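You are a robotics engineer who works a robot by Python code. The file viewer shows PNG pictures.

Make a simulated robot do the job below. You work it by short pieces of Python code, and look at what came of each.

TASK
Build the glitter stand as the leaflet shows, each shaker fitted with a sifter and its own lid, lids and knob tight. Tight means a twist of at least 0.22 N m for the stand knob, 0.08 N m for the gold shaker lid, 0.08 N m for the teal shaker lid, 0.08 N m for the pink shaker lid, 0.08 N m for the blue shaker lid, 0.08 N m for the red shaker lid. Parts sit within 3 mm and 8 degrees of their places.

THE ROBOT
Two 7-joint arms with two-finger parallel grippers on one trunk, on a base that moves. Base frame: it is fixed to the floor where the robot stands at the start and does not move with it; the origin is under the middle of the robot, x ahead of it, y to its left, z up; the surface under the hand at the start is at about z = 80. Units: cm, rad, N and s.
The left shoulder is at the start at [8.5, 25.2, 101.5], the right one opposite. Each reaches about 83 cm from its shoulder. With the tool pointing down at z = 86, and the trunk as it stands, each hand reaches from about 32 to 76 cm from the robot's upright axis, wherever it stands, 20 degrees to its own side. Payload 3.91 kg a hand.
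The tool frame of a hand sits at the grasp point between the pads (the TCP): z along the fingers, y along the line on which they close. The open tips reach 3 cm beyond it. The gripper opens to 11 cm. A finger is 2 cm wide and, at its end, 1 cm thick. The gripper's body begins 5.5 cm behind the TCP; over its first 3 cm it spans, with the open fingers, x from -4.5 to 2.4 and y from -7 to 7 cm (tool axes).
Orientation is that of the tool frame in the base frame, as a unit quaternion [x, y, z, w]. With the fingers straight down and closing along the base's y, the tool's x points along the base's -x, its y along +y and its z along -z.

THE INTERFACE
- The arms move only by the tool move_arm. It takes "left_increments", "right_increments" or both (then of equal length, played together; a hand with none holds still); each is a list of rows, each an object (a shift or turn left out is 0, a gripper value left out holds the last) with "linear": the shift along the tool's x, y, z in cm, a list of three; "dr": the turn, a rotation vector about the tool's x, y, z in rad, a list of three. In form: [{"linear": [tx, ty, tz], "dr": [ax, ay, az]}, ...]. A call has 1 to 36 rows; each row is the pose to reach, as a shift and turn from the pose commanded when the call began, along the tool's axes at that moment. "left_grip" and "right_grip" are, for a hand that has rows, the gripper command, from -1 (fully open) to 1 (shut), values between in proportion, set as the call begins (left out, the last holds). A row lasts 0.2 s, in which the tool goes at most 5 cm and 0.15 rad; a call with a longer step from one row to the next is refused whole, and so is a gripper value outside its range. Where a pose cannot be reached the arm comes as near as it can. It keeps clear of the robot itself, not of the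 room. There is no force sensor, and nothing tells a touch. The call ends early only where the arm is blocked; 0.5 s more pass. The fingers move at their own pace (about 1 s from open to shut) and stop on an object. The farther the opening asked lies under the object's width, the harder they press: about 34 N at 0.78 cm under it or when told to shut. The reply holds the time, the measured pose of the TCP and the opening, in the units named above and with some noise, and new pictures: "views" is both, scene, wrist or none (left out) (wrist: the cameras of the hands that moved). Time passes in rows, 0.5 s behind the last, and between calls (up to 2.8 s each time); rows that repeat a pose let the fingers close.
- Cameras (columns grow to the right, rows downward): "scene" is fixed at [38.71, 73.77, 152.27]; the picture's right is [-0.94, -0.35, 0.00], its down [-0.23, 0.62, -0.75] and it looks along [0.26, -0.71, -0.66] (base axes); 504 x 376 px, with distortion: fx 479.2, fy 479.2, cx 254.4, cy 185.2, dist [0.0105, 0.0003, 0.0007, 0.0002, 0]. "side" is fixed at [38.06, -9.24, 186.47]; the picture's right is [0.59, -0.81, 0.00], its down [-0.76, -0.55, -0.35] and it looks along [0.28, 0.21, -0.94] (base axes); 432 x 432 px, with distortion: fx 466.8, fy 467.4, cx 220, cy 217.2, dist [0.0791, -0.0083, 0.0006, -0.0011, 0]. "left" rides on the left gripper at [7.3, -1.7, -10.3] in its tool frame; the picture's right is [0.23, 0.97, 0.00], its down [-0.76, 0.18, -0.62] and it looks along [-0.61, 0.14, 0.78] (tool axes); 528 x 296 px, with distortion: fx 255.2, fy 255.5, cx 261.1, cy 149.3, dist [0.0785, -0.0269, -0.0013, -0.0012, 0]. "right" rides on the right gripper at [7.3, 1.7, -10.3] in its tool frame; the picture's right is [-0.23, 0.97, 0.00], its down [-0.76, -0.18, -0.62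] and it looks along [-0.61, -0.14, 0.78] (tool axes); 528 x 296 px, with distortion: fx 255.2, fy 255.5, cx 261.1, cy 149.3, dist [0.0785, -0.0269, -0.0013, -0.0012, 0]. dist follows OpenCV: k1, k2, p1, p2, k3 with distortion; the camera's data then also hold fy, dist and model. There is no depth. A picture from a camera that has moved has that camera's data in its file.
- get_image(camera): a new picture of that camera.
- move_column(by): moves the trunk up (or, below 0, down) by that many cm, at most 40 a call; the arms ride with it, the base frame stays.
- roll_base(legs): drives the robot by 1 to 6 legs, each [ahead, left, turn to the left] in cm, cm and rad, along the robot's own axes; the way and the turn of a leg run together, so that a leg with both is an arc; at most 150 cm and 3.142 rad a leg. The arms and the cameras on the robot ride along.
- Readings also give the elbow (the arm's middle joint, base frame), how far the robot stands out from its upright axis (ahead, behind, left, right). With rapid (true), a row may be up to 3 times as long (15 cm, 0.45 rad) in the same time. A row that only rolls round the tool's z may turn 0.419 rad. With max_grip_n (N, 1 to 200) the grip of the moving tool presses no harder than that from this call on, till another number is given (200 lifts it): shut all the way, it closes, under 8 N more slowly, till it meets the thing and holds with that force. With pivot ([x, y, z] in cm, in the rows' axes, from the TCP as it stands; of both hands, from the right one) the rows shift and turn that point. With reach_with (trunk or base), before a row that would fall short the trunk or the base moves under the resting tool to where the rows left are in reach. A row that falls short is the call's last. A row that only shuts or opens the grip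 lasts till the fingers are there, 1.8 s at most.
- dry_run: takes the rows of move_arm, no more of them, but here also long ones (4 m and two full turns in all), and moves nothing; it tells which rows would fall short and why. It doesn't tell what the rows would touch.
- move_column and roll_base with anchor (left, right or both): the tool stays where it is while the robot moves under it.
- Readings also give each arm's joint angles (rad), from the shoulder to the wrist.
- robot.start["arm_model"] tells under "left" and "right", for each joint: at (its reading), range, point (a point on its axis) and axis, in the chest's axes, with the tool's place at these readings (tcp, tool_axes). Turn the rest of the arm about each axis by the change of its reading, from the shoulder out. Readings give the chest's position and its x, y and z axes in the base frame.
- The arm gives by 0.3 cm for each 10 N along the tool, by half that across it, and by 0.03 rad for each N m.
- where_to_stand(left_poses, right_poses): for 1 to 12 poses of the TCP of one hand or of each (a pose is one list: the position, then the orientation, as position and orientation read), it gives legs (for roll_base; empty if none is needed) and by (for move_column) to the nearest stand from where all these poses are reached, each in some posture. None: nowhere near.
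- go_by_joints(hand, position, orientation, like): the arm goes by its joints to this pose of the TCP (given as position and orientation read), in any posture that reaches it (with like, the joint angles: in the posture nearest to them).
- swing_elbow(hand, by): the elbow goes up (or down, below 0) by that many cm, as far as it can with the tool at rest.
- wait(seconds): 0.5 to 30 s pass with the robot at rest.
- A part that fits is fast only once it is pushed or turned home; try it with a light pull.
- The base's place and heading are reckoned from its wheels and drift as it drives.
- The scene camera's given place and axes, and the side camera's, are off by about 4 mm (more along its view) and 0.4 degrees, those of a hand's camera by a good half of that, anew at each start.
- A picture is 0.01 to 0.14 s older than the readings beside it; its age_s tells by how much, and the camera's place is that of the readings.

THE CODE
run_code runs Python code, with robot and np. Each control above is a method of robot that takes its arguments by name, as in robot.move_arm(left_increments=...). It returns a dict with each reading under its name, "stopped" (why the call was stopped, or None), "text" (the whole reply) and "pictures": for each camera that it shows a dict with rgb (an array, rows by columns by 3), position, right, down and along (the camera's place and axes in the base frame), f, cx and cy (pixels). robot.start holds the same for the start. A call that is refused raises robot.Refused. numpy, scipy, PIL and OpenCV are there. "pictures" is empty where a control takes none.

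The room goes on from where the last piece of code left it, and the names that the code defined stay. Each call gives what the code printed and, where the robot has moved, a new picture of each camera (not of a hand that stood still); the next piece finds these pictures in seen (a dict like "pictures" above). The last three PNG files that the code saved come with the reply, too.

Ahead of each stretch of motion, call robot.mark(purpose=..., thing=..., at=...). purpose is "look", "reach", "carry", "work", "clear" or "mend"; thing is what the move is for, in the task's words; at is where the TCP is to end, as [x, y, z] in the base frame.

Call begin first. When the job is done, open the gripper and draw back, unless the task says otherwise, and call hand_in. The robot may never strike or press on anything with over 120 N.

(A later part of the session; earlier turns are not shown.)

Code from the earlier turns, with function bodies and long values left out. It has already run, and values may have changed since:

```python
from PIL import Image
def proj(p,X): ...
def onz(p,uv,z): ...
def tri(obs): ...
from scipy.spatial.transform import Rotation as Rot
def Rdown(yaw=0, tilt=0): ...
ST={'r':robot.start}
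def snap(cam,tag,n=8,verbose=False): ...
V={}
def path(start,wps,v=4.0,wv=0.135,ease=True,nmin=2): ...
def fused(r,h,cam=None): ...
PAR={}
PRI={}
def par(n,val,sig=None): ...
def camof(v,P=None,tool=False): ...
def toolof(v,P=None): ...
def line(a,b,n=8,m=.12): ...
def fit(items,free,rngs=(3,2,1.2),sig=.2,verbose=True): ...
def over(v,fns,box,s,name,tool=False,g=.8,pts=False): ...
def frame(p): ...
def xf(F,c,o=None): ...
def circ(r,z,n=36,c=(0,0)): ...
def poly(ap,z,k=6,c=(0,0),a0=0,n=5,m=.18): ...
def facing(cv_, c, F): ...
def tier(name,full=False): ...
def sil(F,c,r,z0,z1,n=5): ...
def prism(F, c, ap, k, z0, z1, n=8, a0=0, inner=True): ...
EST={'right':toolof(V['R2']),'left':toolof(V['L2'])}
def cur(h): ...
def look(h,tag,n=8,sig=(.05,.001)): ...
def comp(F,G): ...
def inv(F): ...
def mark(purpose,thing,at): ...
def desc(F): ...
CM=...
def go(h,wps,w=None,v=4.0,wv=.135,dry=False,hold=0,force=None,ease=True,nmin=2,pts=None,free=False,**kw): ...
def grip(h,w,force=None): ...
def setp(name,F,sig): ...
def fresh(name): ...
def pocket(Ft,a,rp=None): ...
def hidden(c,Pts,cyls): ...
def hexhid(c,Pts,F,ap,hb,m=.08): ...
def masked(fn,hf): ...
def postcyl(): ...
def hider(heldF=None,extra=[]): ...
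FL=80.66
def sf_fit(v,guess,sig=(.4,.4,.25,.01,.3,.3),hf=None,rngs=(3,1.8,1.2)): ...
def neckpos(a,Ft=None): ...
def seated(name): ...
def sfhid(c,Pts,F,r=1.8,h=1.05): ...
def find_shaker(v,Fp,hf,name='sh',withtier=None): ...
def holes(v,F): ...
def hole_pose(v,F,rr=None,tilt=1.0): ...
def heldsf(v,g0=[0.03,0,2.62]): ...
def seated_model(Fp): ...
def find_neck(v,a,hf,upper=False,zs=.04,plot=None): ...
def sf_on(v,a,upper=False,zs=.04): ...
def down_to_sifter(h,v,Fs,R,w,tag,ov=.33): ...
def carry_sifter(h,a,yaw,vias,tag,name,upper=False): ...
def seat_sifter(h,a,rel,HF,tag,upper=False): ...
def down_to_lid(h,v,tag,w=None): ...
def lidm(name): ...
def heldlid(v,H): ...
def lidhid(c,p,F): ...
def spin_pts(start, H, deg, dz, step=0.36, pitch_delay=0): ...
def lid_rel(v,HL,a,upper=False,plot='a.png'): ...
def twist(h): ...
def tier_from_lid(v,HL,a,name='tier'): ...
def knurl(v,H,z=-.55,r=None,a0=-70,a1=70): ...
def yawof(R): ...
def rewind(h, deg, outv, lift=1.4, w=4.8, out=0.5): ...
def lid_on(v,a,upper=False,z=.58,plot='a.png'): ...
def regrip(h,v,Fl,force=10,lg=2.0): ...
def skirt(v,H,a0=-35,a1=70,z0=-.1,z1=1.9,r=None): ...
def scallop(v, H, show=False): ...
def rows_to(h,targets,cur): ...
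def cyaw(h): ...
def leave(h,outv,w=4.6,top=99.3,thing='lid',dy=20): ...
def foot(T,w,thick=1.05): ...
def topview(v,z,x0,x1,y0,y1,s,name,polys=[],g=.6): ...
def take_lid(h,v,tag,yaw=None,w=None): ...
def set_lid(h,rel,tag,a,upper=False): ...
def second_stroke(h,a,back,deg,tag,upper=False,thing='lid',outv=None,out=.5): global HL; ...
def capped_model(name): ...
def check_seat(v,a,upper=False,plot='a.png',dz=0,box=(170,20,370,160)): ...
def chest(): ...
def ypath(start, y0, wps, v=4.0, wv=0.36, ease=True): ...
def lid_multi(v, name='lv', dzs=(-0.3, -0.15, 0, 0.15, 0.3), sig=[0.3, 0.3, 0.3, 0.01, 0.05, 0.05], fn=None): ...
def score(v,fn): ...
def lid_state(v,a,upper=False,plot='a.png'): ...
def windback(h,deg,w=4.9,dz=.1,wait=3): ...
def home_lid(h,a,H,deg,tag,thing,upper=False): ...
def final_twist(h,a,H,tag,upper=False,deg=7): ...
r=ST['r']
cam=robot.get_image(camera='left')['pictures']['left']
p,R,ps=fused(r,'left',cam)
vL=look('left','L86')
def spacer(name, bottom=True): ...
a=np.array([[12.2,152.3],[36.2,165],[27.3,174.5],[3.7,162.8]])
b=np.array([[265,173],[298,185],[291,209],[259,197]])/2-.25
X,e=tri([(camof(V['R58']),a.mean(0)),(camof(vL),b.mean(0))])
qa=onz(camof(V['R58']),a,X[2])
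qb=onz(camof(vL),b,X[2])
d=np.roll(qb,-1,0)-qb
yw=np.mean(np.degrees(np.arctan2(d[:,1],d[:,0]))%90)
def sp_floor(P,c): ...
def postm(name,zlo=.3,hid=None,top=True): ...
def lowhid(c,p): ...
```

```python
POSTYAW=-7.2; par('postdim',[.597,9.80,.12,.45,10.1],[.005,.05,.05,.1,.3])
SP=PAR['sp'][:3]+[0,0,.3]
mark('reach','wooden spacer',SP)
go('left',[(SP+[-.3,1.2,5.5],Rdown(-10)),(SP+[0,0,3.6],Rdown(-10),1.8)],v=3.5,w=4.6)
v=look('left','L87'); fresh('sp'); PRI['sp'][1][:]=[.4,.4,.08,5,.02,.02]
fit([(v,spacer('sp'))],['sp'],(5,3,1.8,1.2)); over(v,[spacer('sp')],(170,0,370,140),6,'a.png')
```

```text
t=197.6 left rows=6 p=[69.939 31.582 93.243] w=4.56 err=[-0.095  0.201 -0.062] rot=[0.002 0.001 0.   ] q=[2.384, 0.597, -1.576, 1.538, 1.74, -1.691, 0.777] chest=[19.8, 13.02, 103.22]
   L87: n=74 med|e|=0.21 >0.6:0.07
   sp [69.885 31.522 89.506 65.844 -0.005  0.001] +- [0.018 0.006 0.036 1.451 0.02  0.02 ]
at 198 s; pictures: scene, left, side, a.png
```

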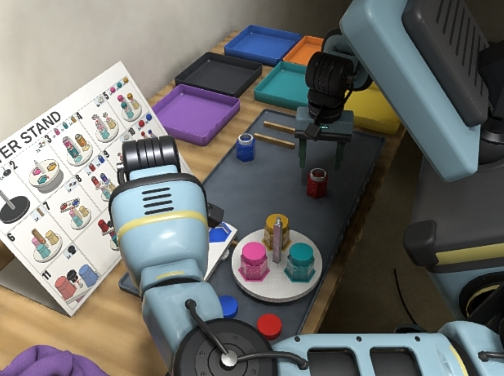

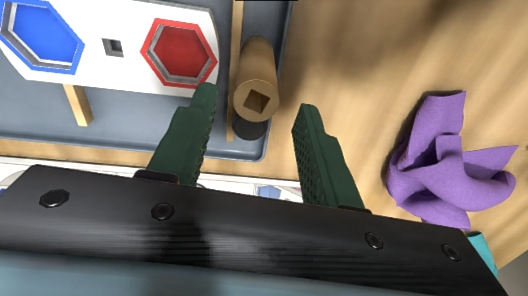

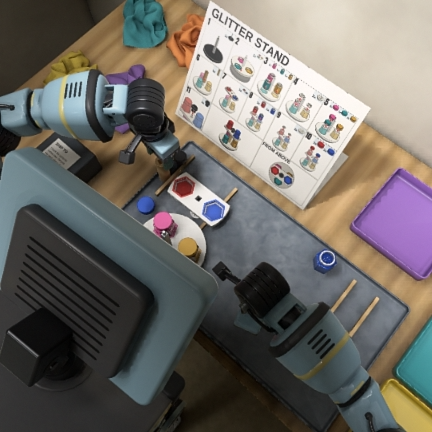

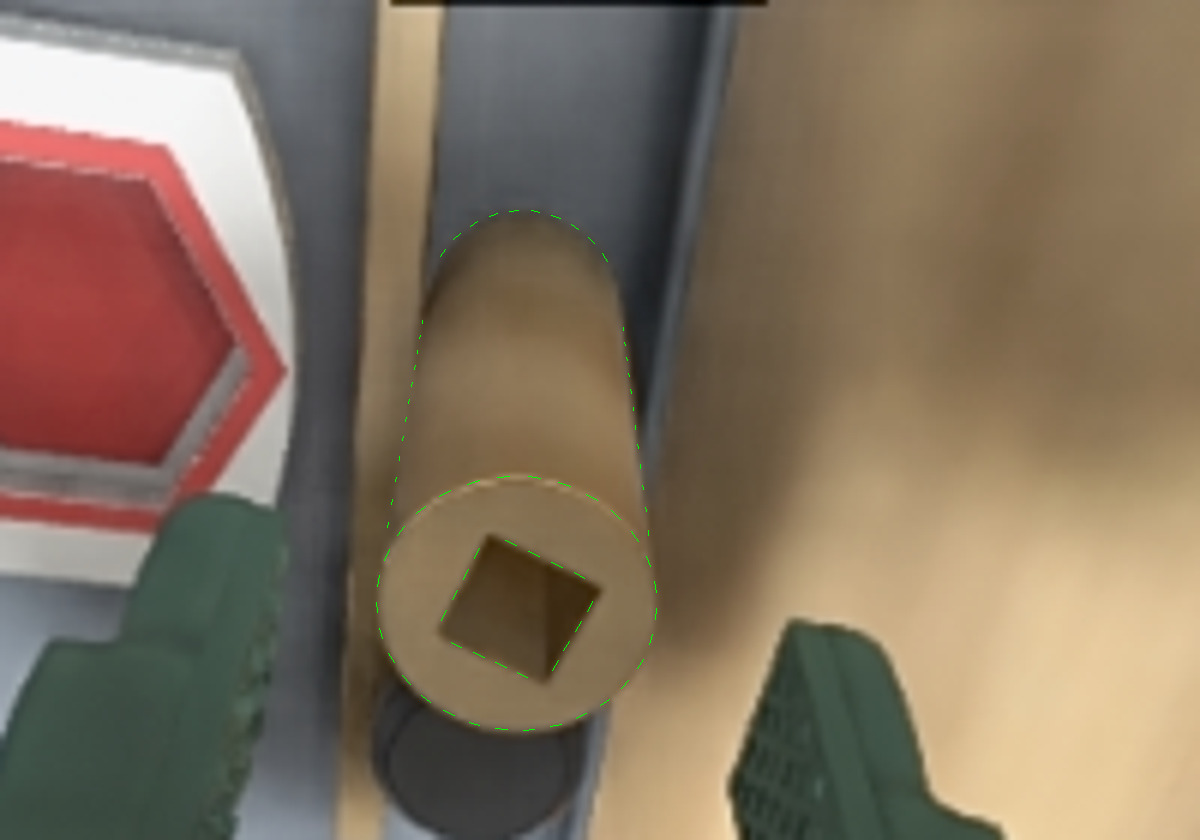

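```python
T=PAR['sp'][:3]+[0,0,.55]; G=(CM['left'][0]+T-toolof(v)[0],CM['left'][1])
go('left',[G],v=1.2)
v=look('left','L88'); fresh('sp'); PRI['sp'][1][:]=[.3,.3,.12,5,.02,.02]
fit([(v,spacer('sp'))],['sp'],(4,3,1.8,1.2)); H=comp(inv(toolof(v)),frame(PAR['sp'])); print(desc(H))
assert np.abs(H[0][:2]).max()<.25
grip('left',0,12)
v=look('left','L89'); fresh('sp'); PRI['sp'][1][:]=[.3,.3,.05,5,1,1]
fit([(v,spacer('sp'))],['sp'],(4,3,1.8,1.2)); HS=comp(inv(toolof(v)),frame(PAR['sp'])); print(desc(HS))
over(v,[spacer('sp')],(170,30,370,190),6,'a.png')
```

```text
t=198.8 left rows=5 p=[69.868 31.431 89.993] w=4.56 err=[-0.112  0.11  -0.125] rot=[0.002 0.    0.   ] q=[2.33, 0.609, -1.588, 1.569, 1.696, -1.644, 0.789] chest=[19.81, 13.02, 103.22]
   L88: n=75 med|e|=0.16 >0.6:0.08
   sp [69.889 31.428 89.398 65.568 -0.008 -0.001] +- [0.016 0.005 0.025 1.273 0.02  0.02 ]
p=[-0.021 -0.001  0.595] yaw=104.44 normal=[ 0.001  0.002 -1.   ]
t=200.8 left rows=1 p=[69.869 31.434 89.993] w=2.64 err=[-0.111  0.113 -0.124] rot=[0.002 0.    0.   ] q=[2.33, 0.609, -1.588, 1.569, 1.696, -1.644, 0.789] chest=[19.8, 13.02, 103.22]
   L89: n=53 med|e|=0.15 >0.6:0.08
   sp [69.88  31.408 89.412 65.226 -0.023 -0.058] +- [0.023 0.008 0.032 1.309 0.109 0.127]
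p=[-0.016 -0.025  0.582] yaw=104.78 normal=[ 0.002  0.003 -1.   ]
at 201 s; pictures: scene, left, side, a.png
```

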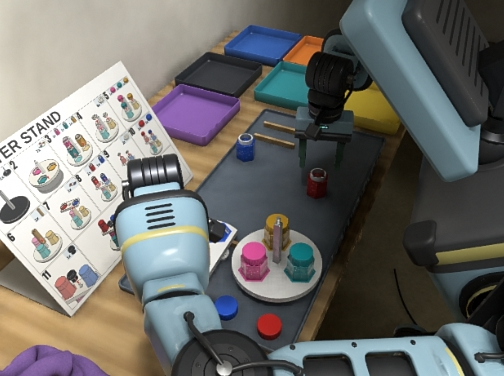

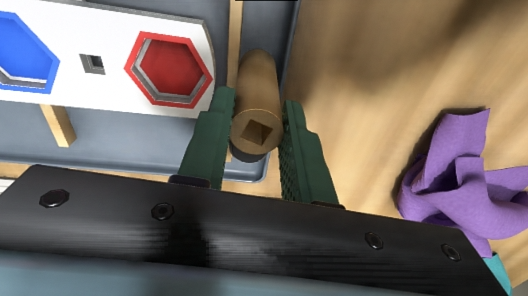

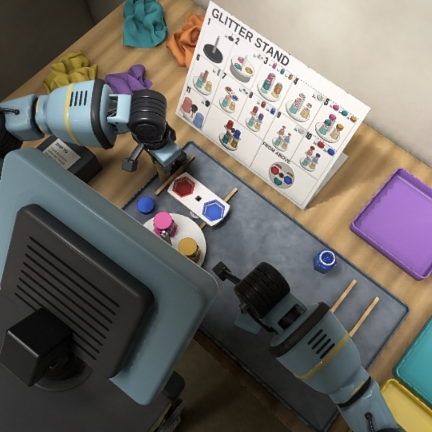

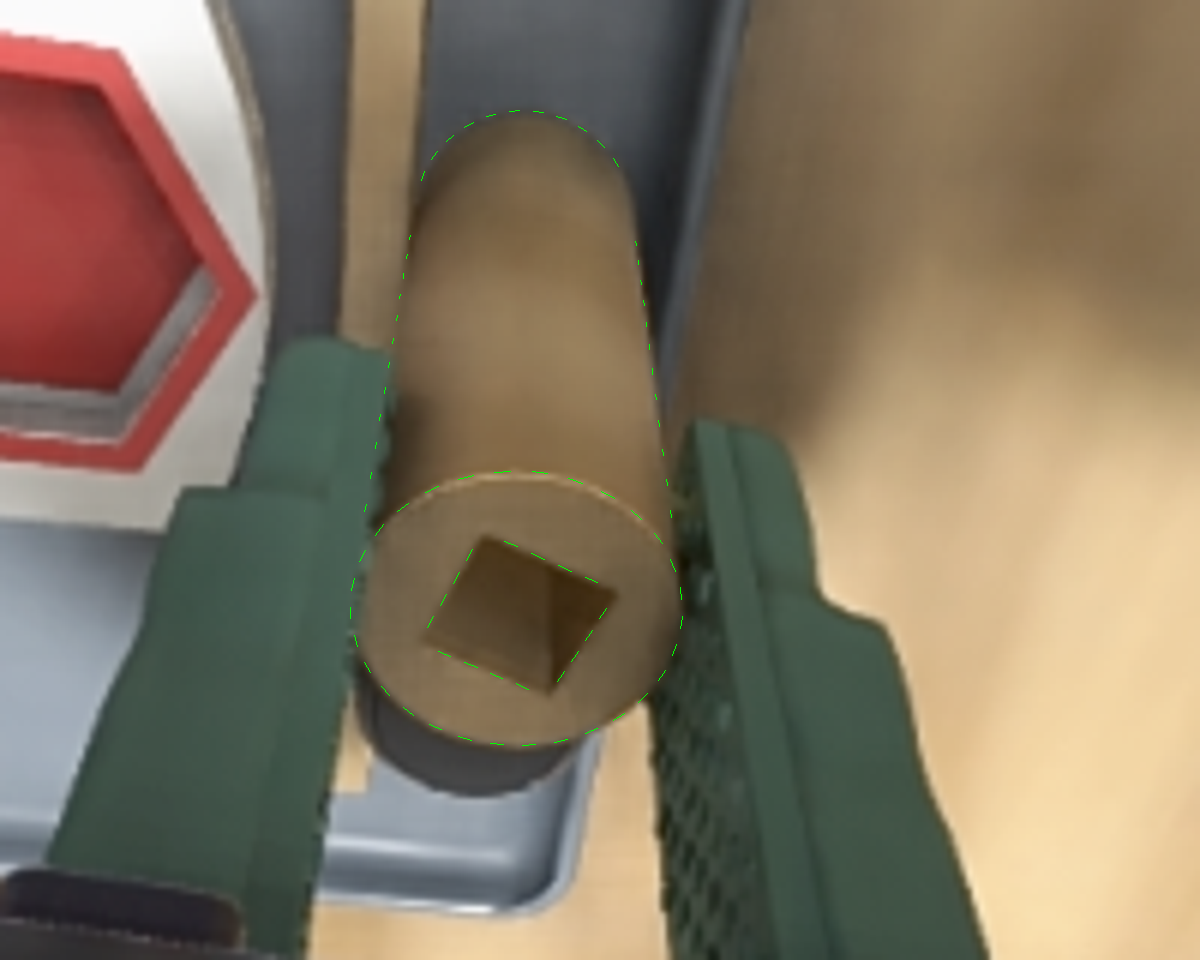

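```python
P0=CM['left'][0]; T=np.array([55.97,18.67,104.7]); YW=7.4
wps=[(P0+[0,0,4],Rdown(-10),2),([67,28.7,101],Rdown(-5)),([61,23.2,105.3],Rdown(3)),(T+[.7,.6,.4],Rdown(YW-.3),2.5),(T,Rdown(YW),1)]
pts=path(CM['left'],wps,3.5)
for p,R in pts: print(p,round(yawof(R)),'bottom',round(p[2]-9.32,1))
t=go('left',None,pts=pts,dry=True); assert 'every row is in reach' in t
mark('carry','wooden spacer',[55.97,18.67,92.67])
go('left',None,pts=pts)
v=look('left','L90'); Image.fromarray(v['rgb']).resize((1056,592),Image.LANCZOS).save('a.png')
```

```text
[69.98  31.321 90.679] -10 bottom 81.4
[69.98  31.321 92.192] -10 bottom 82.9
[69.961 31.305 94.468] -10 bottom 85.1
[68.962 30.432 97.627] -8 bottom 88.3
[ 67.24   28.914 100.676] -5 bottom 91.4
[ 65.253  27.112 102.896] -2 bottom 93.6
[ 62.794  24.847 104.734] 1 bottom 95.4
[ 60.559  22.798 105.298] 3 bottom 96.0
[ 58.444  20.866 105.242] 5 bottom 95.9
[ 56.815  19.397 105.121] 7 bottom 95.8
[ 56.141  18.811 104.872] 7 bottom 95.6
[ 55.97  18.67 104.7 ] 7 bottom 95.4
12 rows: every row is in reach
t=203.5 left rows=12 p=[ 55.832  18.673 104.58 ] w=2.64 err=[-0.138  0.003 -0.12 ] rot=[ 0.004 -0.002 -0.003] q=[2.644, 0.386, -1.452, 1.766, 2.058, -1.765, 1.581] chest=[19.7, 13.1, 102.98]
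at 204 s; pictures: scene, left, side, a.png
```

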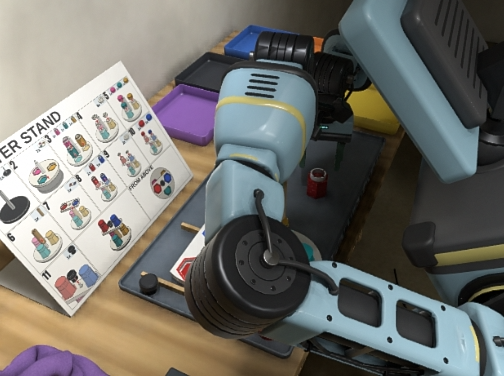

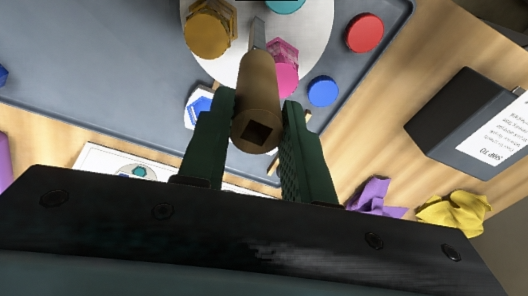

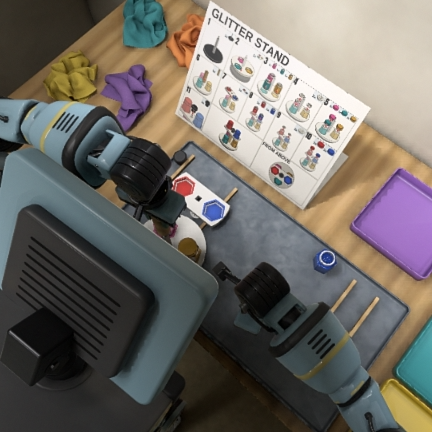

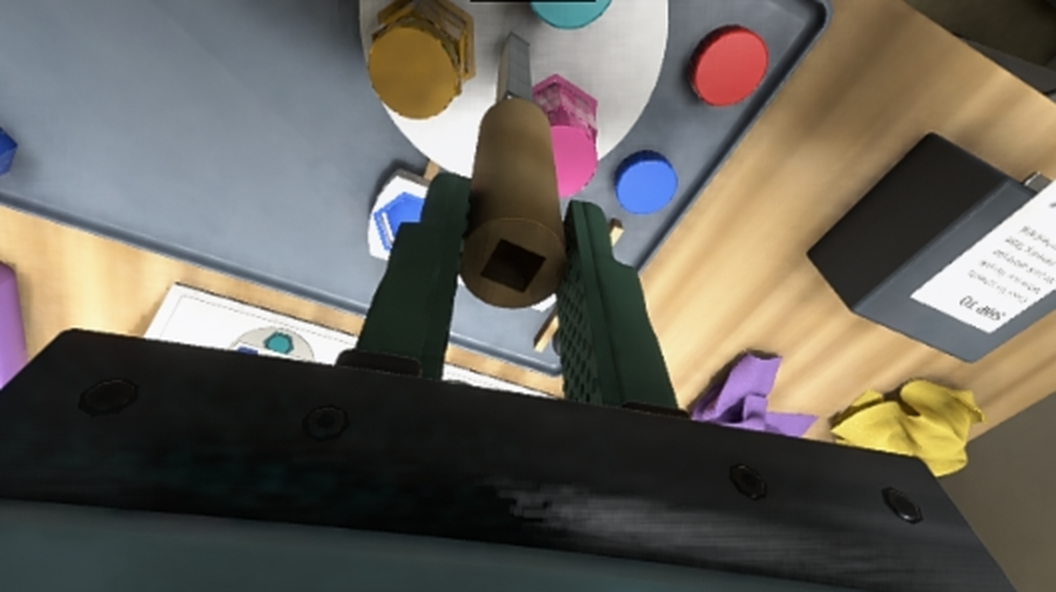

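```python
def sphid(c,p,F): return hidden(c,p,[(F[0][:2]-F[1][:2,2]*4.4,1.52,F[0][2]-8.8,F[0][2])])
par('py',[POSTYAW],[.4]); par('ld',[0]*6,[.04]*6)
def post_on(tn='tv'):
    def fn(P,c): return postm('_')({**P,'_':[*P[tn][:3],P['py'][0],*P[tn][4:6]]},c)
    return fn
def lids_on(tn='tv'):
    def fn(P,c):
        o=[]
        for i,a in enumerate((0,120,240)):
            N=neckpos(a,frame(P[tn]))+[*P['ld'][2*i:2*i+2],.63]; o+=lidm('_')({**P,'_':[*N,0,0,0]},c)
        return o
    return fn
def spacer_rel(v,HS,plot='a.png',bottom=True):
    Fs=comp(toolof(v),HS); setp('sp',Fs,[.08,.05,.06,2,.6,.6])
    fit([(v,spacer('sp',bottom))],['sp'],(2,1.5,1.2)); Fs=frame(PAR['sp']); HS=comp(inv(toolof(v)),Fs); print('  in hand',desc(HS))
    par('tv',PAR['tier'],[.4,.4,.15,2,.1,.1]); par('py',[POSTYAW],[.5]); par('ld',[0]*6,[.04]*6)
    f1=masked(tier('tv'),lambda c,p:hider()(c,p)|sphid(c,p,Fs)); f2=masked(post_on(),lambda c,p:lowhid(c,p)|sphid(c,p,Fs)); f3=masked(lids_on(),lambda c,p:hidden(c,p,postcyl())|sphid(c,p,Fs))
    fit([(v,f1),(v,f2),(v,f3)],['tv','py','ld'],(3,1.8,1.2))
    B=Fs[0]-Fs[1][:,2]*PAR['spdim'][1]; Ft=frame(PAR['tv']); Pt=Ft[0]+Ft[1][:,2]*(B[2]-Ft[0][2])
    print('bottom-post',B[:2]-Pt[:2],'top-post',Fs[0][:2]-Ft[0][:2],'bottom above tier',B[2]-Ft[0][2],'yaw rel',(PAR['sp'][3]-PAR['py'][0]+45)%90-45)
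    if plot: over(v,[spacer('sp',bottom),f1,f2,f3],(170,0,350,160),6,plot)
    return B-Pt,Fs,HS
d,Fs,HS=spacer_rel(v,HS)
```

```text
L90: n=53 med|e|=0.16 >0.6:0.00
   sp [ 55.869  18.665 103.987  82.705   0.185  -0.412] +- [0.022 0.01  0.033 1.156 0.101 0.122]
  in hand p=[-0.034 -0.015  0.593] yaw=104.54 normal=[ 0.005  0.001 -1.   ]
   L90: n=30 med|e|=0.10 >0.6:0.00
   L90: n=40 med|e|=0.13 >0.6:0.03
   L90: n=90 med|e|=0.17 >0.6:0.16
   tv [ 55.714  18.528  83.301 169.139   0.023   0.008] +- [0.018 0.01  0.043 0.203 0.073 0.088]
   py [-7.187] +- [0.444]
   ld [ 0.019  0.012 -0.001  0.013 -0.014  0.022] +- [0.018 0.024 0.024 0.016 0.023 0.021]
bottom-post [0.216 0.17 ] top-post [0.155 0.137] bottom above tier 11.941161036033051 yaw rel -0.107967638219435
at 204 s; pictures: a.png
```

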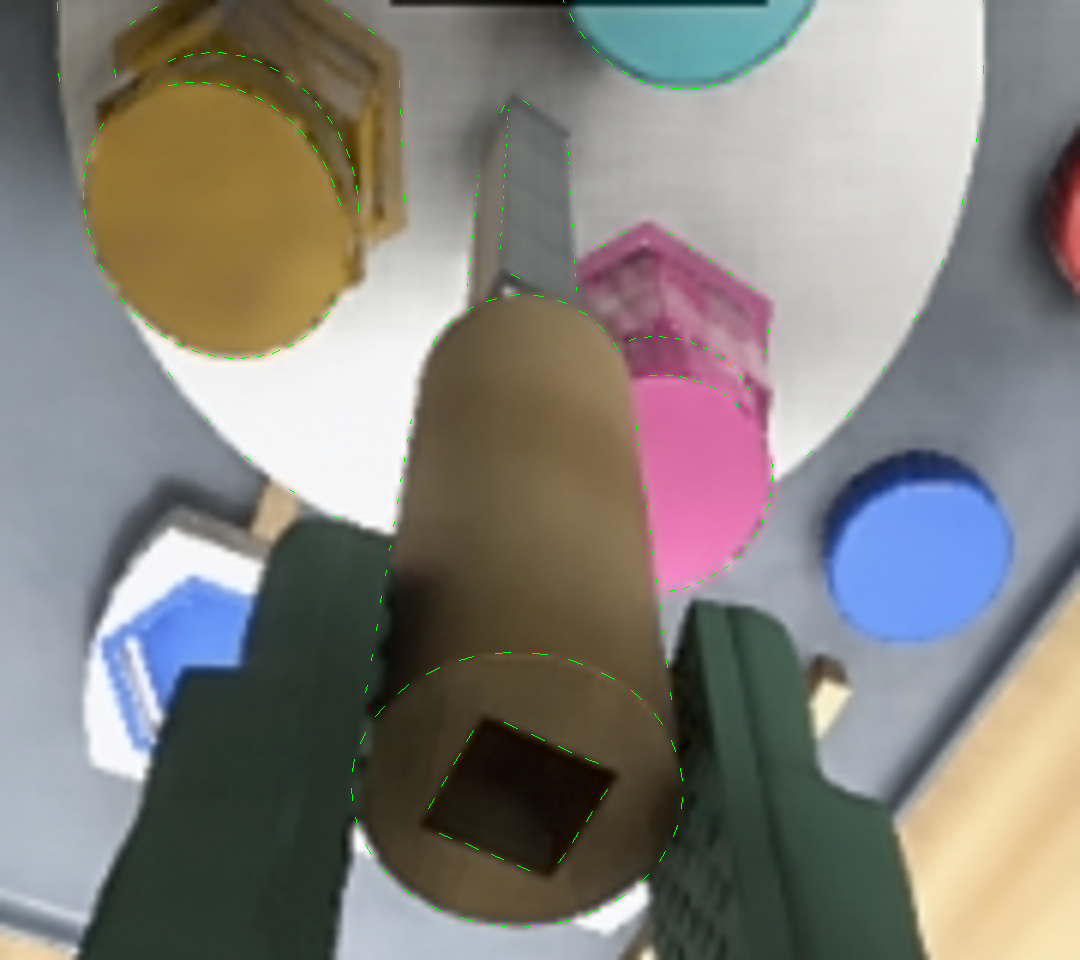

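```python
def sp_target(Fs,d,h_new,h_now,gain=1.,tilt=.7):
    # new commanded pose: foot on the post's axis at h_new above the tier, upright
    B=Fs[0]-Fs[1][:,2]*PAR['spdim'][1]; tp,tR=toolof(v)
    Rc=Rot.from_rotvec(-np.radians([PAR['sp'][4]*tilt,PAR['sp'][5]*tilt,0])).as_matrix()
    B2=B-np.array([d[0]*gain,d[1]*gain,h_now-h_new]); p2=B2+Rc@(tp-B)
    return (CM['left'][0]+p2-tp,Rc@CM['left'][1])
G1=sp_target(Fs,d,11.6,11.94); G2=sp_target(Fs,d,10.5,11.94); print(G1[0],G2[0])
go('left',[G1+(.22,),G2+(.45,)],ease=False)
v=look('left','L91'); d,Fs,HS=spacer_rel(v,HS)
```

```text
[ 55.801  18.521 104.36 ] [ 55.801  18.521 103.26 ]
t=204.9 left rows=5 p=[ 55.706  18.583 103.236] w=2.64 err=[-0.095  0.061 -0.024] rot=[ 0.003  0.001 -0.004] q=[2.621, 0.393, -1.473, 1.801, 2.044, -1.728, 1.592] chest=[19.83, 13.06, 103.35]
   L91: n=53 med|e|=0.15 >0.6:0.04
   sp [ 55.736  18.577 102.638  82.531  -0.04    0.103] +- [0.022 0.01  0.033 1.147 0.101 0.139]
  in hand p=[-0.033 -0.011  0.598] yaw=104.63 normal=[ 0.004  0.002 -1.   ]
   L91: n=37 med|e|=0.10 >0.6:0.00
   L91: n=28 med|e|=0.17 >0.6:0.04
   L91: n=94 med|e|=0.21 >0.6:0.22
   tv [ 55.778  18.533  83.422 169.13    0.014  -0.001] +- [0.014 0.009 0.038 0.144 0.078 0.092]
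   py [-7.167] +- [0.455]
   ld [ 0.008  0.023  0.001  0.01  -0.021 -0.002] +- [0.018 0.021 0.018 0.015 0.024 0.024]
bottom-post [-0.058  0.04 ] top-post [-0.043  0.044] bottom above tier 10.470783678545232 yaw rel -0.30233808438686083
at 205 s; pictures: scene, left, side, a.png
```

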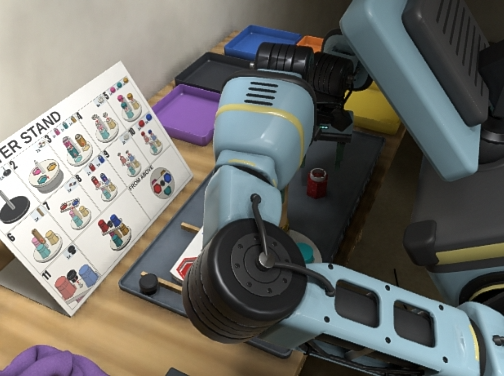

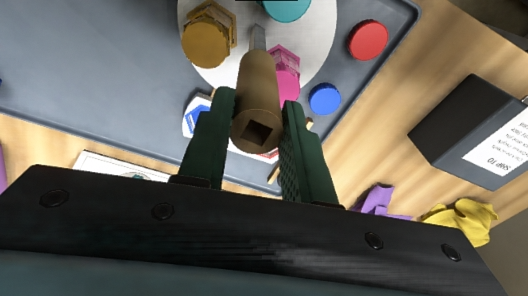

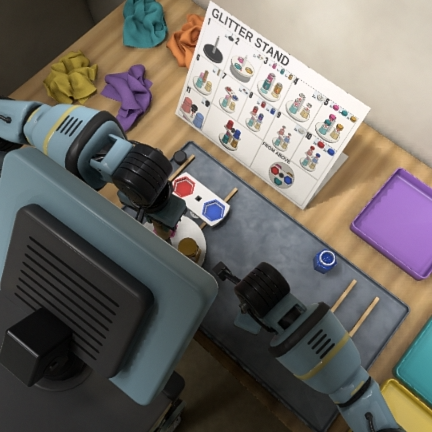

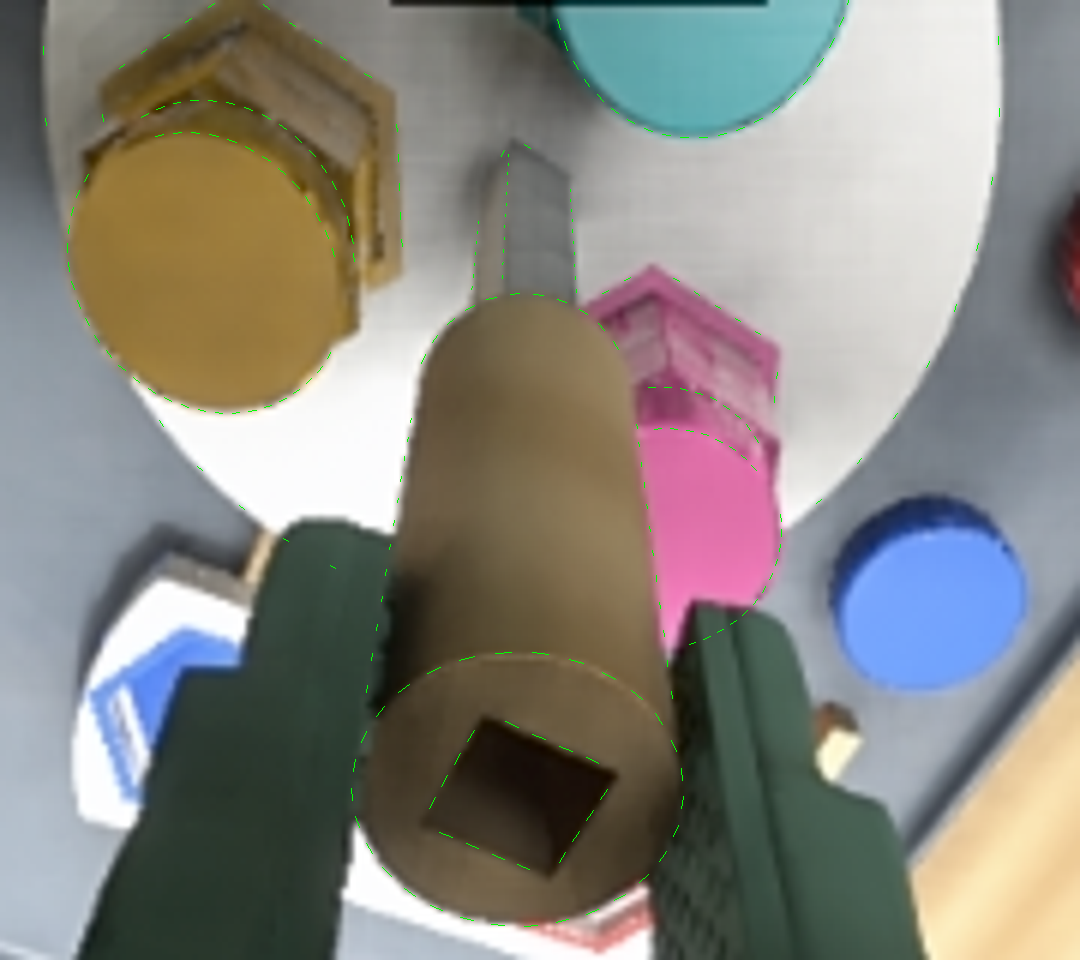

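```python
G1=sp_target(Fs,d,10.2,10.47,.85,0); G2=sp_target(Fs,d,8.8,10.47,.85,0)
go('left',[G1+(.15,),G2+(.3,)],ease=False)
v=look('left','L92'); d,Fs,HS=spacer_rel(v,HS)
```

```text
t=206.7 left rows=7 p=[ 55.795  18.555 101.533] w=2.64 err=[-0.055  0.068 -0.058] rot=[ 0.003  0.002 -0.003] q=[2.594, 0.398, -1.487, 1.827, 2.016, -1.703, 1.602] chest=[19.82, 13.06, 103.35]
   L92: n=53 med|e|=0.13 >0.6:0.00
   sp [ 55.823  18.547 100.937  82.364  -0.002   0.286] +- [0.022 0.01  0.032 1.17  0.096 0.124]
  in hand p=[-0.031 -0.013  0.596] yaw=104.86 normal=[ 0.002  0.001 -1.   ]
   L92: n=36 med|e|=0.07 >0.6:0.00
   L92: n=21 med|e|=0.13 >0.6:0.19
   L92: n=92 med|e|=0.22 >0.6:0.17
   tv [ 55.786  18.545  83.365 169.153   0.002  -0.002] +- [0.013 0.009 0.035 0.133 0.083 0.093]
   py [-7.27] +- [0.471]
   ld [ 0.015  0.024  0.004  0.008 -0.033 -0.009] +- [0.017 0.02  0.018 0.014 0.024 0.027]
bottom-post [-0.006  0.002] top-post [0.037 0.002] bottom above tier 8.827174579561998 yaw rel -0.3660693738176519
at 207 s; pictures: scene, left, side, a.png
```

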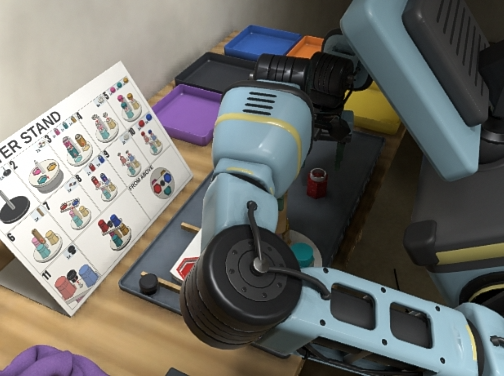

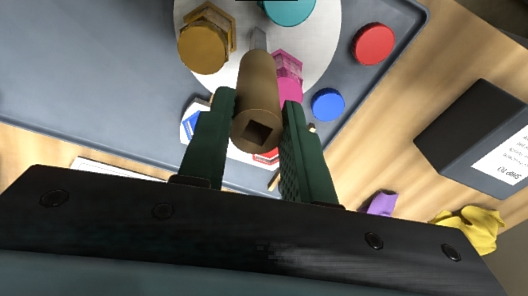

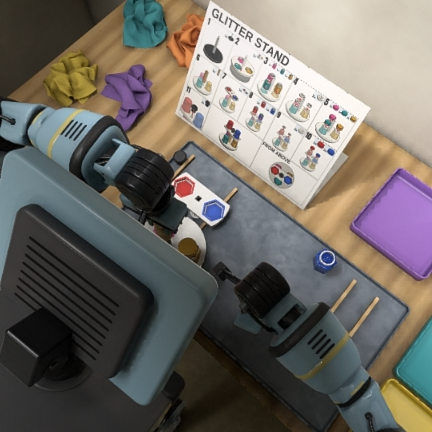

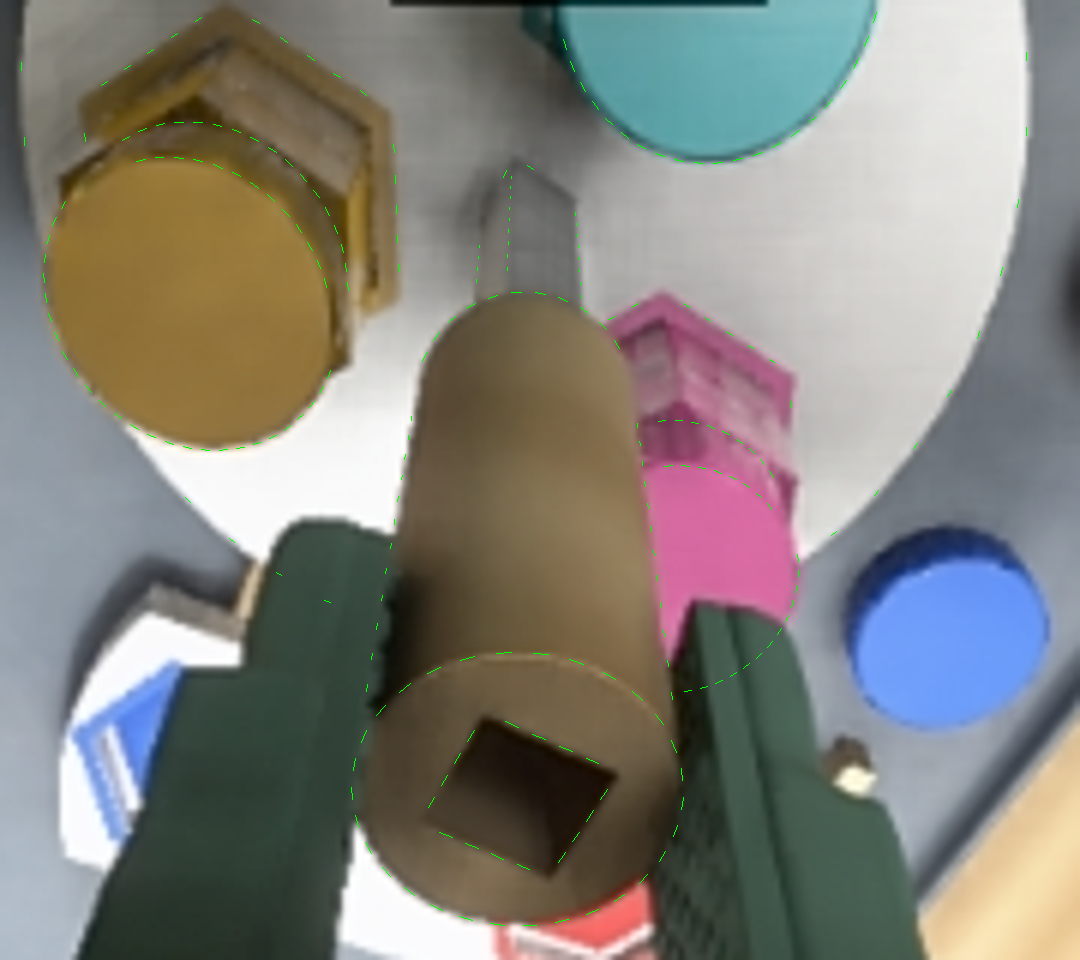

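```python
P0=CM['left'][0]; R0=CM['left'][1]
go('left',[(P0+[-.03,0,-8.0],R0,.95),(P0+[-.03,0,-8.86],R0,.4)])
v=look('left','L93'); d,Fs,HS=spacer_rel(v,HS)
```

```text
t=209.4 left rows=13 p=[55.838 18.525 92.892] w=2.64 err=[0.018 0.038 0.162] rot=[ 0.003  0.002 -0.003] q=[2.482, 0.421, -1.592, 1.948, 1.873, -1.567, 1.651] chest=[19.87, 13.0, 102.66]
   L93: n=49 med|e|=0.19 >0.6:0.10
   sp [55.854 18.533 92.29  82.354 -0.174  0.038] +- [0.023 0.012 0.037 1.552 0.108 0.121]
  in hand p=[-0.021  0.005  0.602] yaw=104.88 normal=[ 0.005  0.005 -1.   ]
   L93: n=40 med|e|=0.08 >0.6:0.03
   L93: n=7 med|e|=0.07 >0.6:0.14
   L93: n=67 med|e|=0.14 >0.6:0.06
   tv [ 55.889  18.498  83.437 169.242   0.013   0.073] +- [0.01  0.006 0.018 0.103 0.052 0.086]
   py [-7.183] +- [0.467]
   ld [0.002 0.014 0.011 0.011 0.    0.   ] +- [0.014 0.013 0.013 0.012 0.04  0.04 ]
bottom-post [-0.04   0.008] top-post [-0.034  0.035] bottom above tier 0.1087060834404241 yaw rel -0.46317620807343474
at 209 s; pictures: scene, left, side, a.png
```

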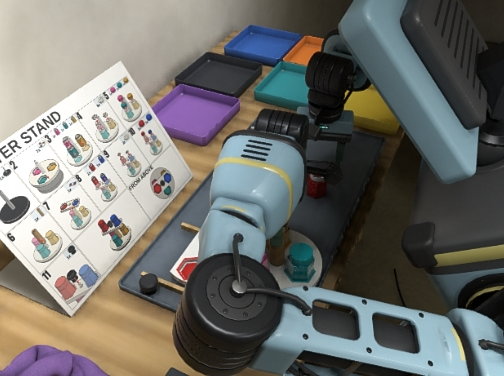

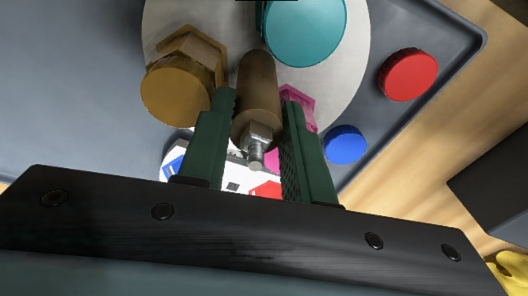

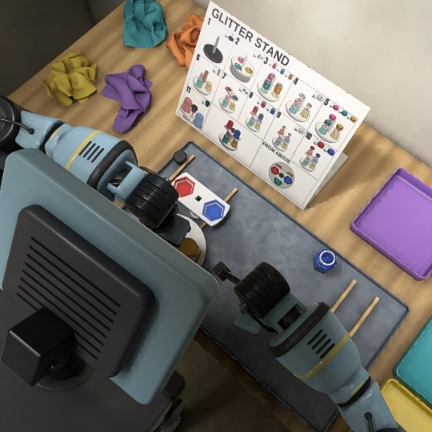

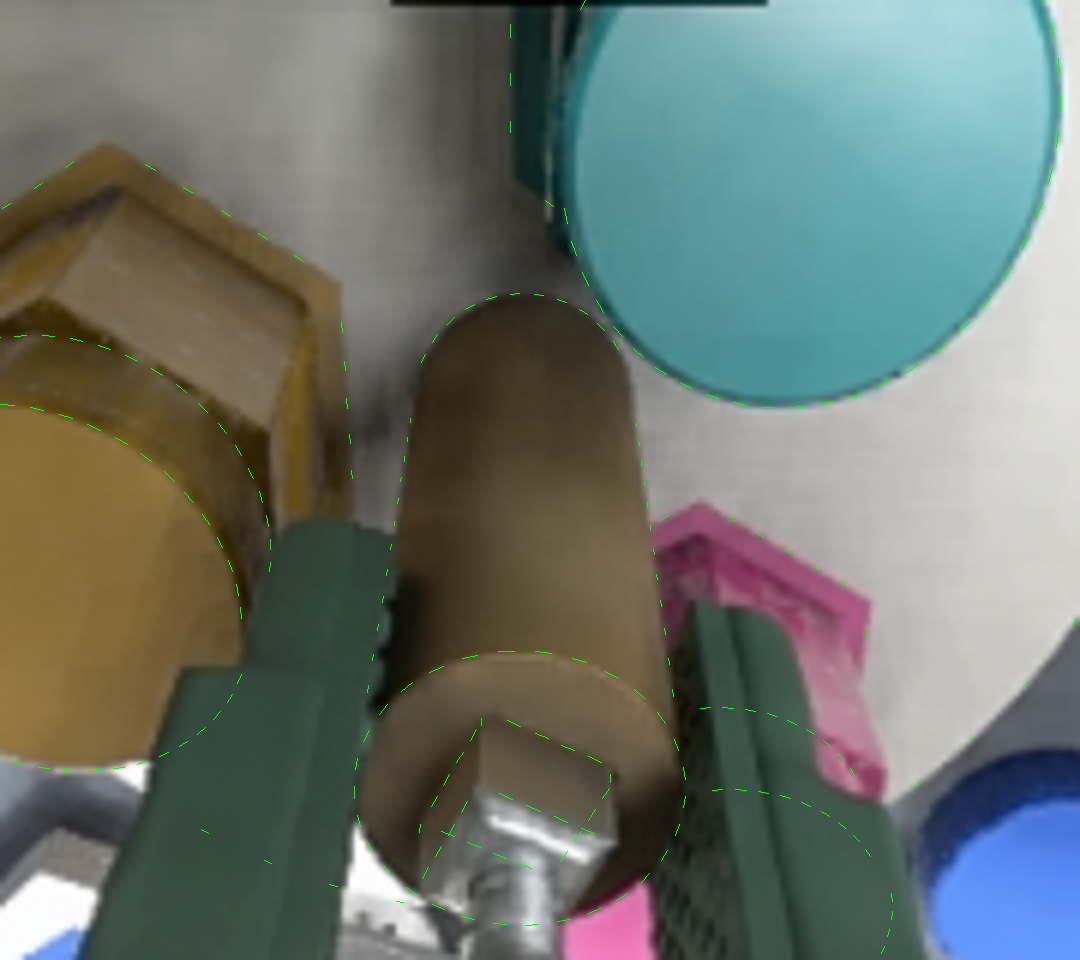

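```python
par('udim',[3.4,8.0,1.2],[.4,.5,.2])
def utier(name,side=False):
    def fn(P,c):
        F=frame(P[name]); hw,Ru,th=P['udim']; _,rp,ao,hh=P['tierdim']; o=[]
        y0=np.sqrt(Ru**2-hw**2); b=np.arcsin(hw/Ru)
        for s in(1,-1):
            k=xf(F,line([s*hw,-s*y0,0],[s*hw,s*y0,0],14,.06)); k[2]['vis']=(facing(k,c,F)<-.02)|side; o.append(k)
            a=s*np.pi/2+np.linspace(-b*.85,b*.85,7); k=xf(F,(np.c_[Ru*np.cos(a),Ru*np.sin(a),0*a],np.c_[-np.sin(a),np.cos(a),0*a])); k[2]['vis']=(facing(k,c,F)<-.02)|side; o.append(k)
            o.append(xf(F,poly(ao,0,6,(0,s*rp))))
        o.append(xf(F,poly(hh,0,4,n=3,m=.25),{'rng':2}))
        return o
    return fn
par('ut',[69.55,20.5,83.2,177,0,0],[.5,.5,.3,5,3,3])
over(V['L87'],[utier('ut',True)],(0,0,260,130),5,'a.png')
over(V['R71'],[utier('ut',True)],(0,50,220,220),5,'b.png')
```

```text
at 209 s; pictures: a.png, b.png
```

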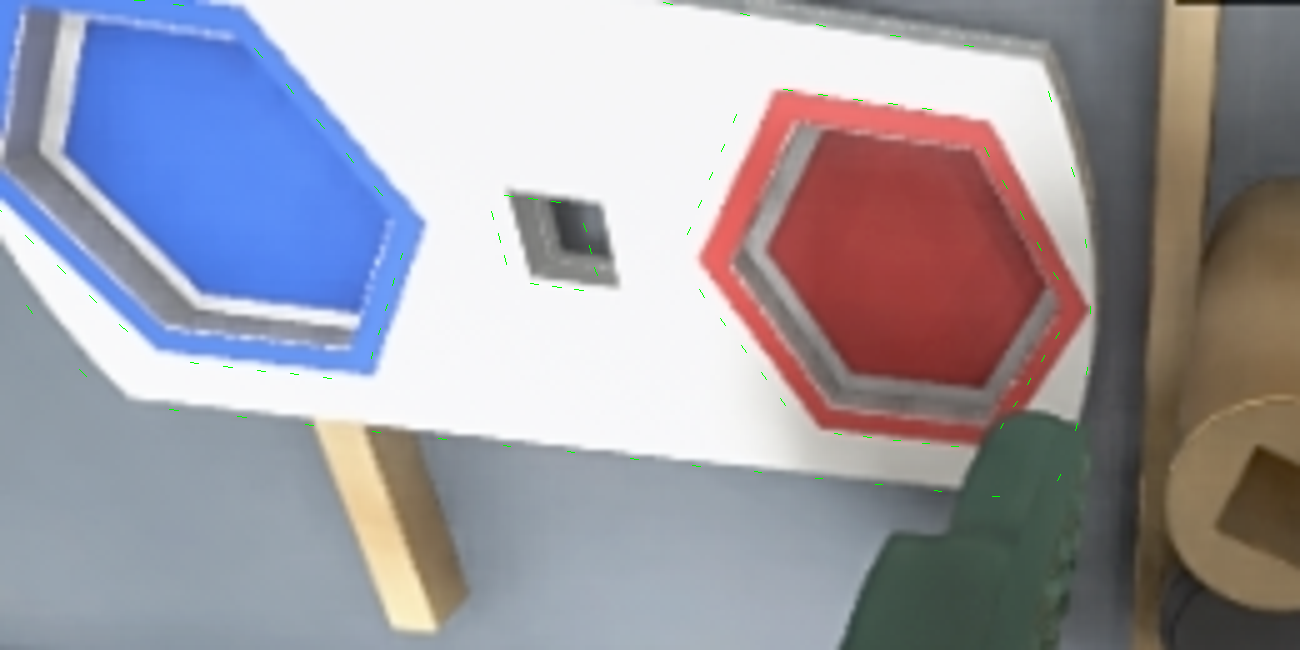

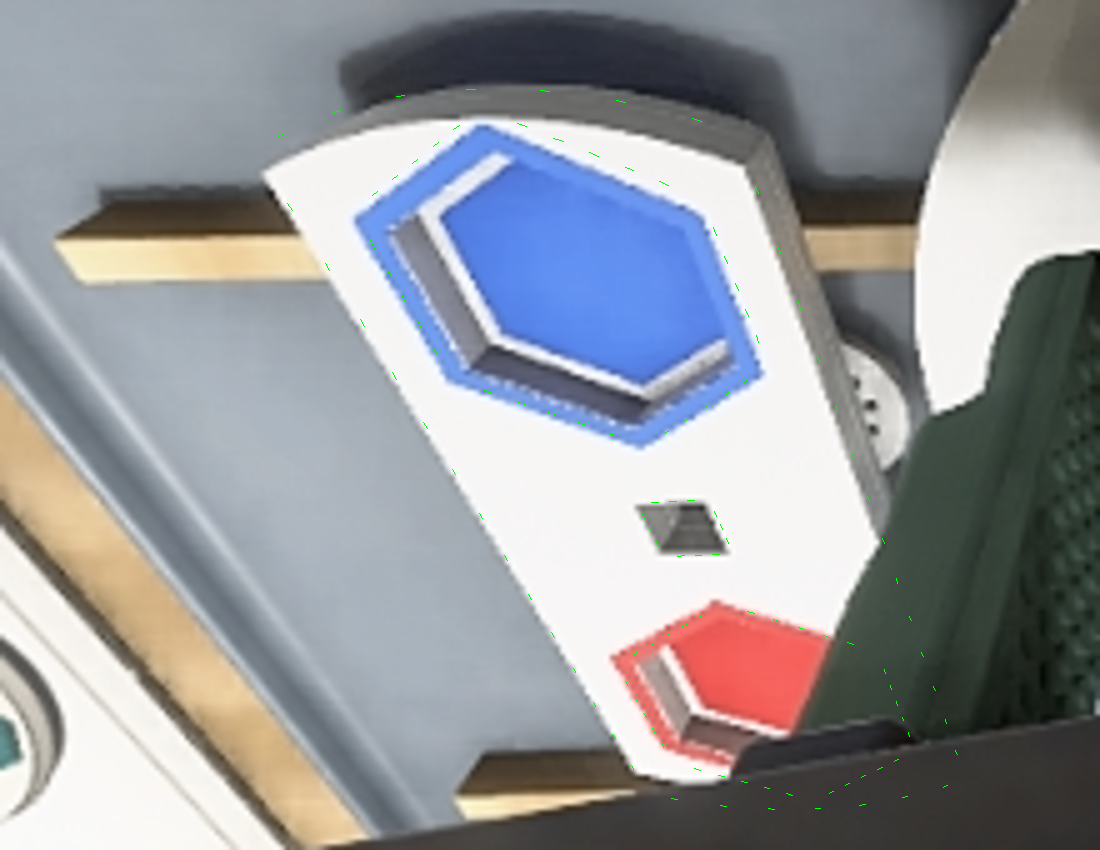

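```python
par('udim',[3.35,7.8,1.2,4.75,2.549,.631],[.3,.4,.2,.3,.03,.02])
def utier(name,side=False):
    def fn(P,c):
        F=frame(P[name]); hw,Ru,th,rp,ao,hh=P['udim']; o=[]
        y0=np.sqrt(Ru**2-hw**2); b=np.arcsin(hw/Ru)
        for s in(1,-1):
            k=xf(F,line([s*hw,-s*y0,0],[s*hw,s*y0,0],14,.06)); k[2]['vis']=(facing(k,c,F)<-.02)|side; o.append(k)
            a=s*np.pi/2+np.linspace(-b*.85,b*.85,7); k=xf(F,(np.c_[Ru*np.cos(a),Ru*np.sin(a),0*a],np.c_[-np.sin(a),np.cos(a),0*a])); k[2]['vis']=(facing(k,c,F)<-.02)|side; k[2]['rng']=2; o.append(k)
            o.append(xf(F,poly(ao,0,6,(0,s*rp))))
        o.append(xf(F,poly(hh,0,4,n=3,m=.25),{'rng':2}))
        return o
    return fn
par('ut',[69.5,20.7,83.15,177,0,0],[.5,.5,.3,5,3,3])
tags=['L86','L87','L88','R71','R59']
for t in tags: PRI['n_'+t]=(np.zeros(6),np.array([.15]*3+[.001]*3))
PAR['n_L86'][:]=0
fit([(V[t],utier('ut',True)) for t in tags],['ut','udim']+['n_'+t for t in tags],(6,4,3,1.8))
fit([(V[t],utier('ut')) for t in tags],['ut','udim']+['n_'+t for t in tags],(1.5,1.2))
over(V['L87'],[utier('ut',True)],(0,0,260,130),5,'a.png')
over(V['R71'],[utier('ut',True)],(0,50,220,220),5,'b.png')
```

```text
L86: n=79 med|e|=0.14 >0.6:0.03
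   L87: n=76 med|e|=0.08 >0.6:0.00
   L88: n=69 med|e|=0.12 >0.6:0.00
   R71: n=80 med|e|=0.10 >0.6:0.00
   R59: n=81 med|e|=0.12 >0.6:0.00
   ut [ 69.63   20.646  83.088 175.595  -2.123   0.113] +- [0.08  0.07  0.108 0.075 0.116 0.222]
   udim [3.389 7.759 1.2   4.772 2.531 0.618] +- [0.017 0.036 0.2   0.022 0.012 0.006]
   n_L86 [ 0.071  0.082  0.017  0.    -0.    -0.   ] +- [0.071 0.099 0.084 0.001 0.001 0.001]
   n_L87 [ 0.123 -0.107 -0.042  0.    -0.     0.   ] +- [0.07  0.074 0.073 0.001 0.001 0.001]
   n_L88 [ 0.117 -0.008  0.058  0.    -0.    -0.   ] +- [0.069 0.074 0.072 0.001 0.001 0.001]
   n_R71 [-0.087  0.07   0.005 -0.     0.     0.   ] +- [0.072 0.106 0.073 0.001 0.001 0.001]
   n_R59 [-0.234 -0.033 -0.023 -0.     0.     0.   ] +- [0.071 0.081 0.075 0.001 0.001 0.001]
   L86: n=63 med|e|=0.13 >0.6:0.00
   L87: n=68 med|e|=0.08 >0.6:0.00
   L88: n=59 med|e|=0.12 >0.6:0.00
   R71: n=67 med|e|=0.07 >0.6:0.00
   R59: n=73 med|e|=0.11 >0.6:0.00
   ut [ 69.632  20.644  83.09  175.591  -2.12    0.04 ] +- [0.08  0.07  0.108 0.071 0.108 0.204]
   udim [3.376 7.749 1.2   4.771 2.53  0.617] +- [0.018 0.041 0.2   0.022 0.012 0.006]
   n_L86 [ 0.062  0.091  0.031  0.    -0.    -0.   ] +- [0.072 0.099 0.084 0.001 0.001 0.001]
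   n_L87 [ 0.126 -0.111 -0.046  0.    -0.    -0.   ] +- [0.07  0.074 0.072 0.001 0.001 0.001]
   n_L88 [ 0.119 -0.014  0.053  0.    -0.    -0.   ] +- [0.069 0.074 0.072 0.001 0.001 0.001]
   n_R71 [-0.085  0.075  0.001 -0.     0.    -0.   ] +- [0.072 0.106 0.073 0.001 0.001 0.001]
   n_R59 [-0.233 -0.036 -0.023 -0.     0.     0.001] +- [0.072 0.081 0.075 0.001 0.001 0.001]
at 209 s; pictures: a.png, b.png
```

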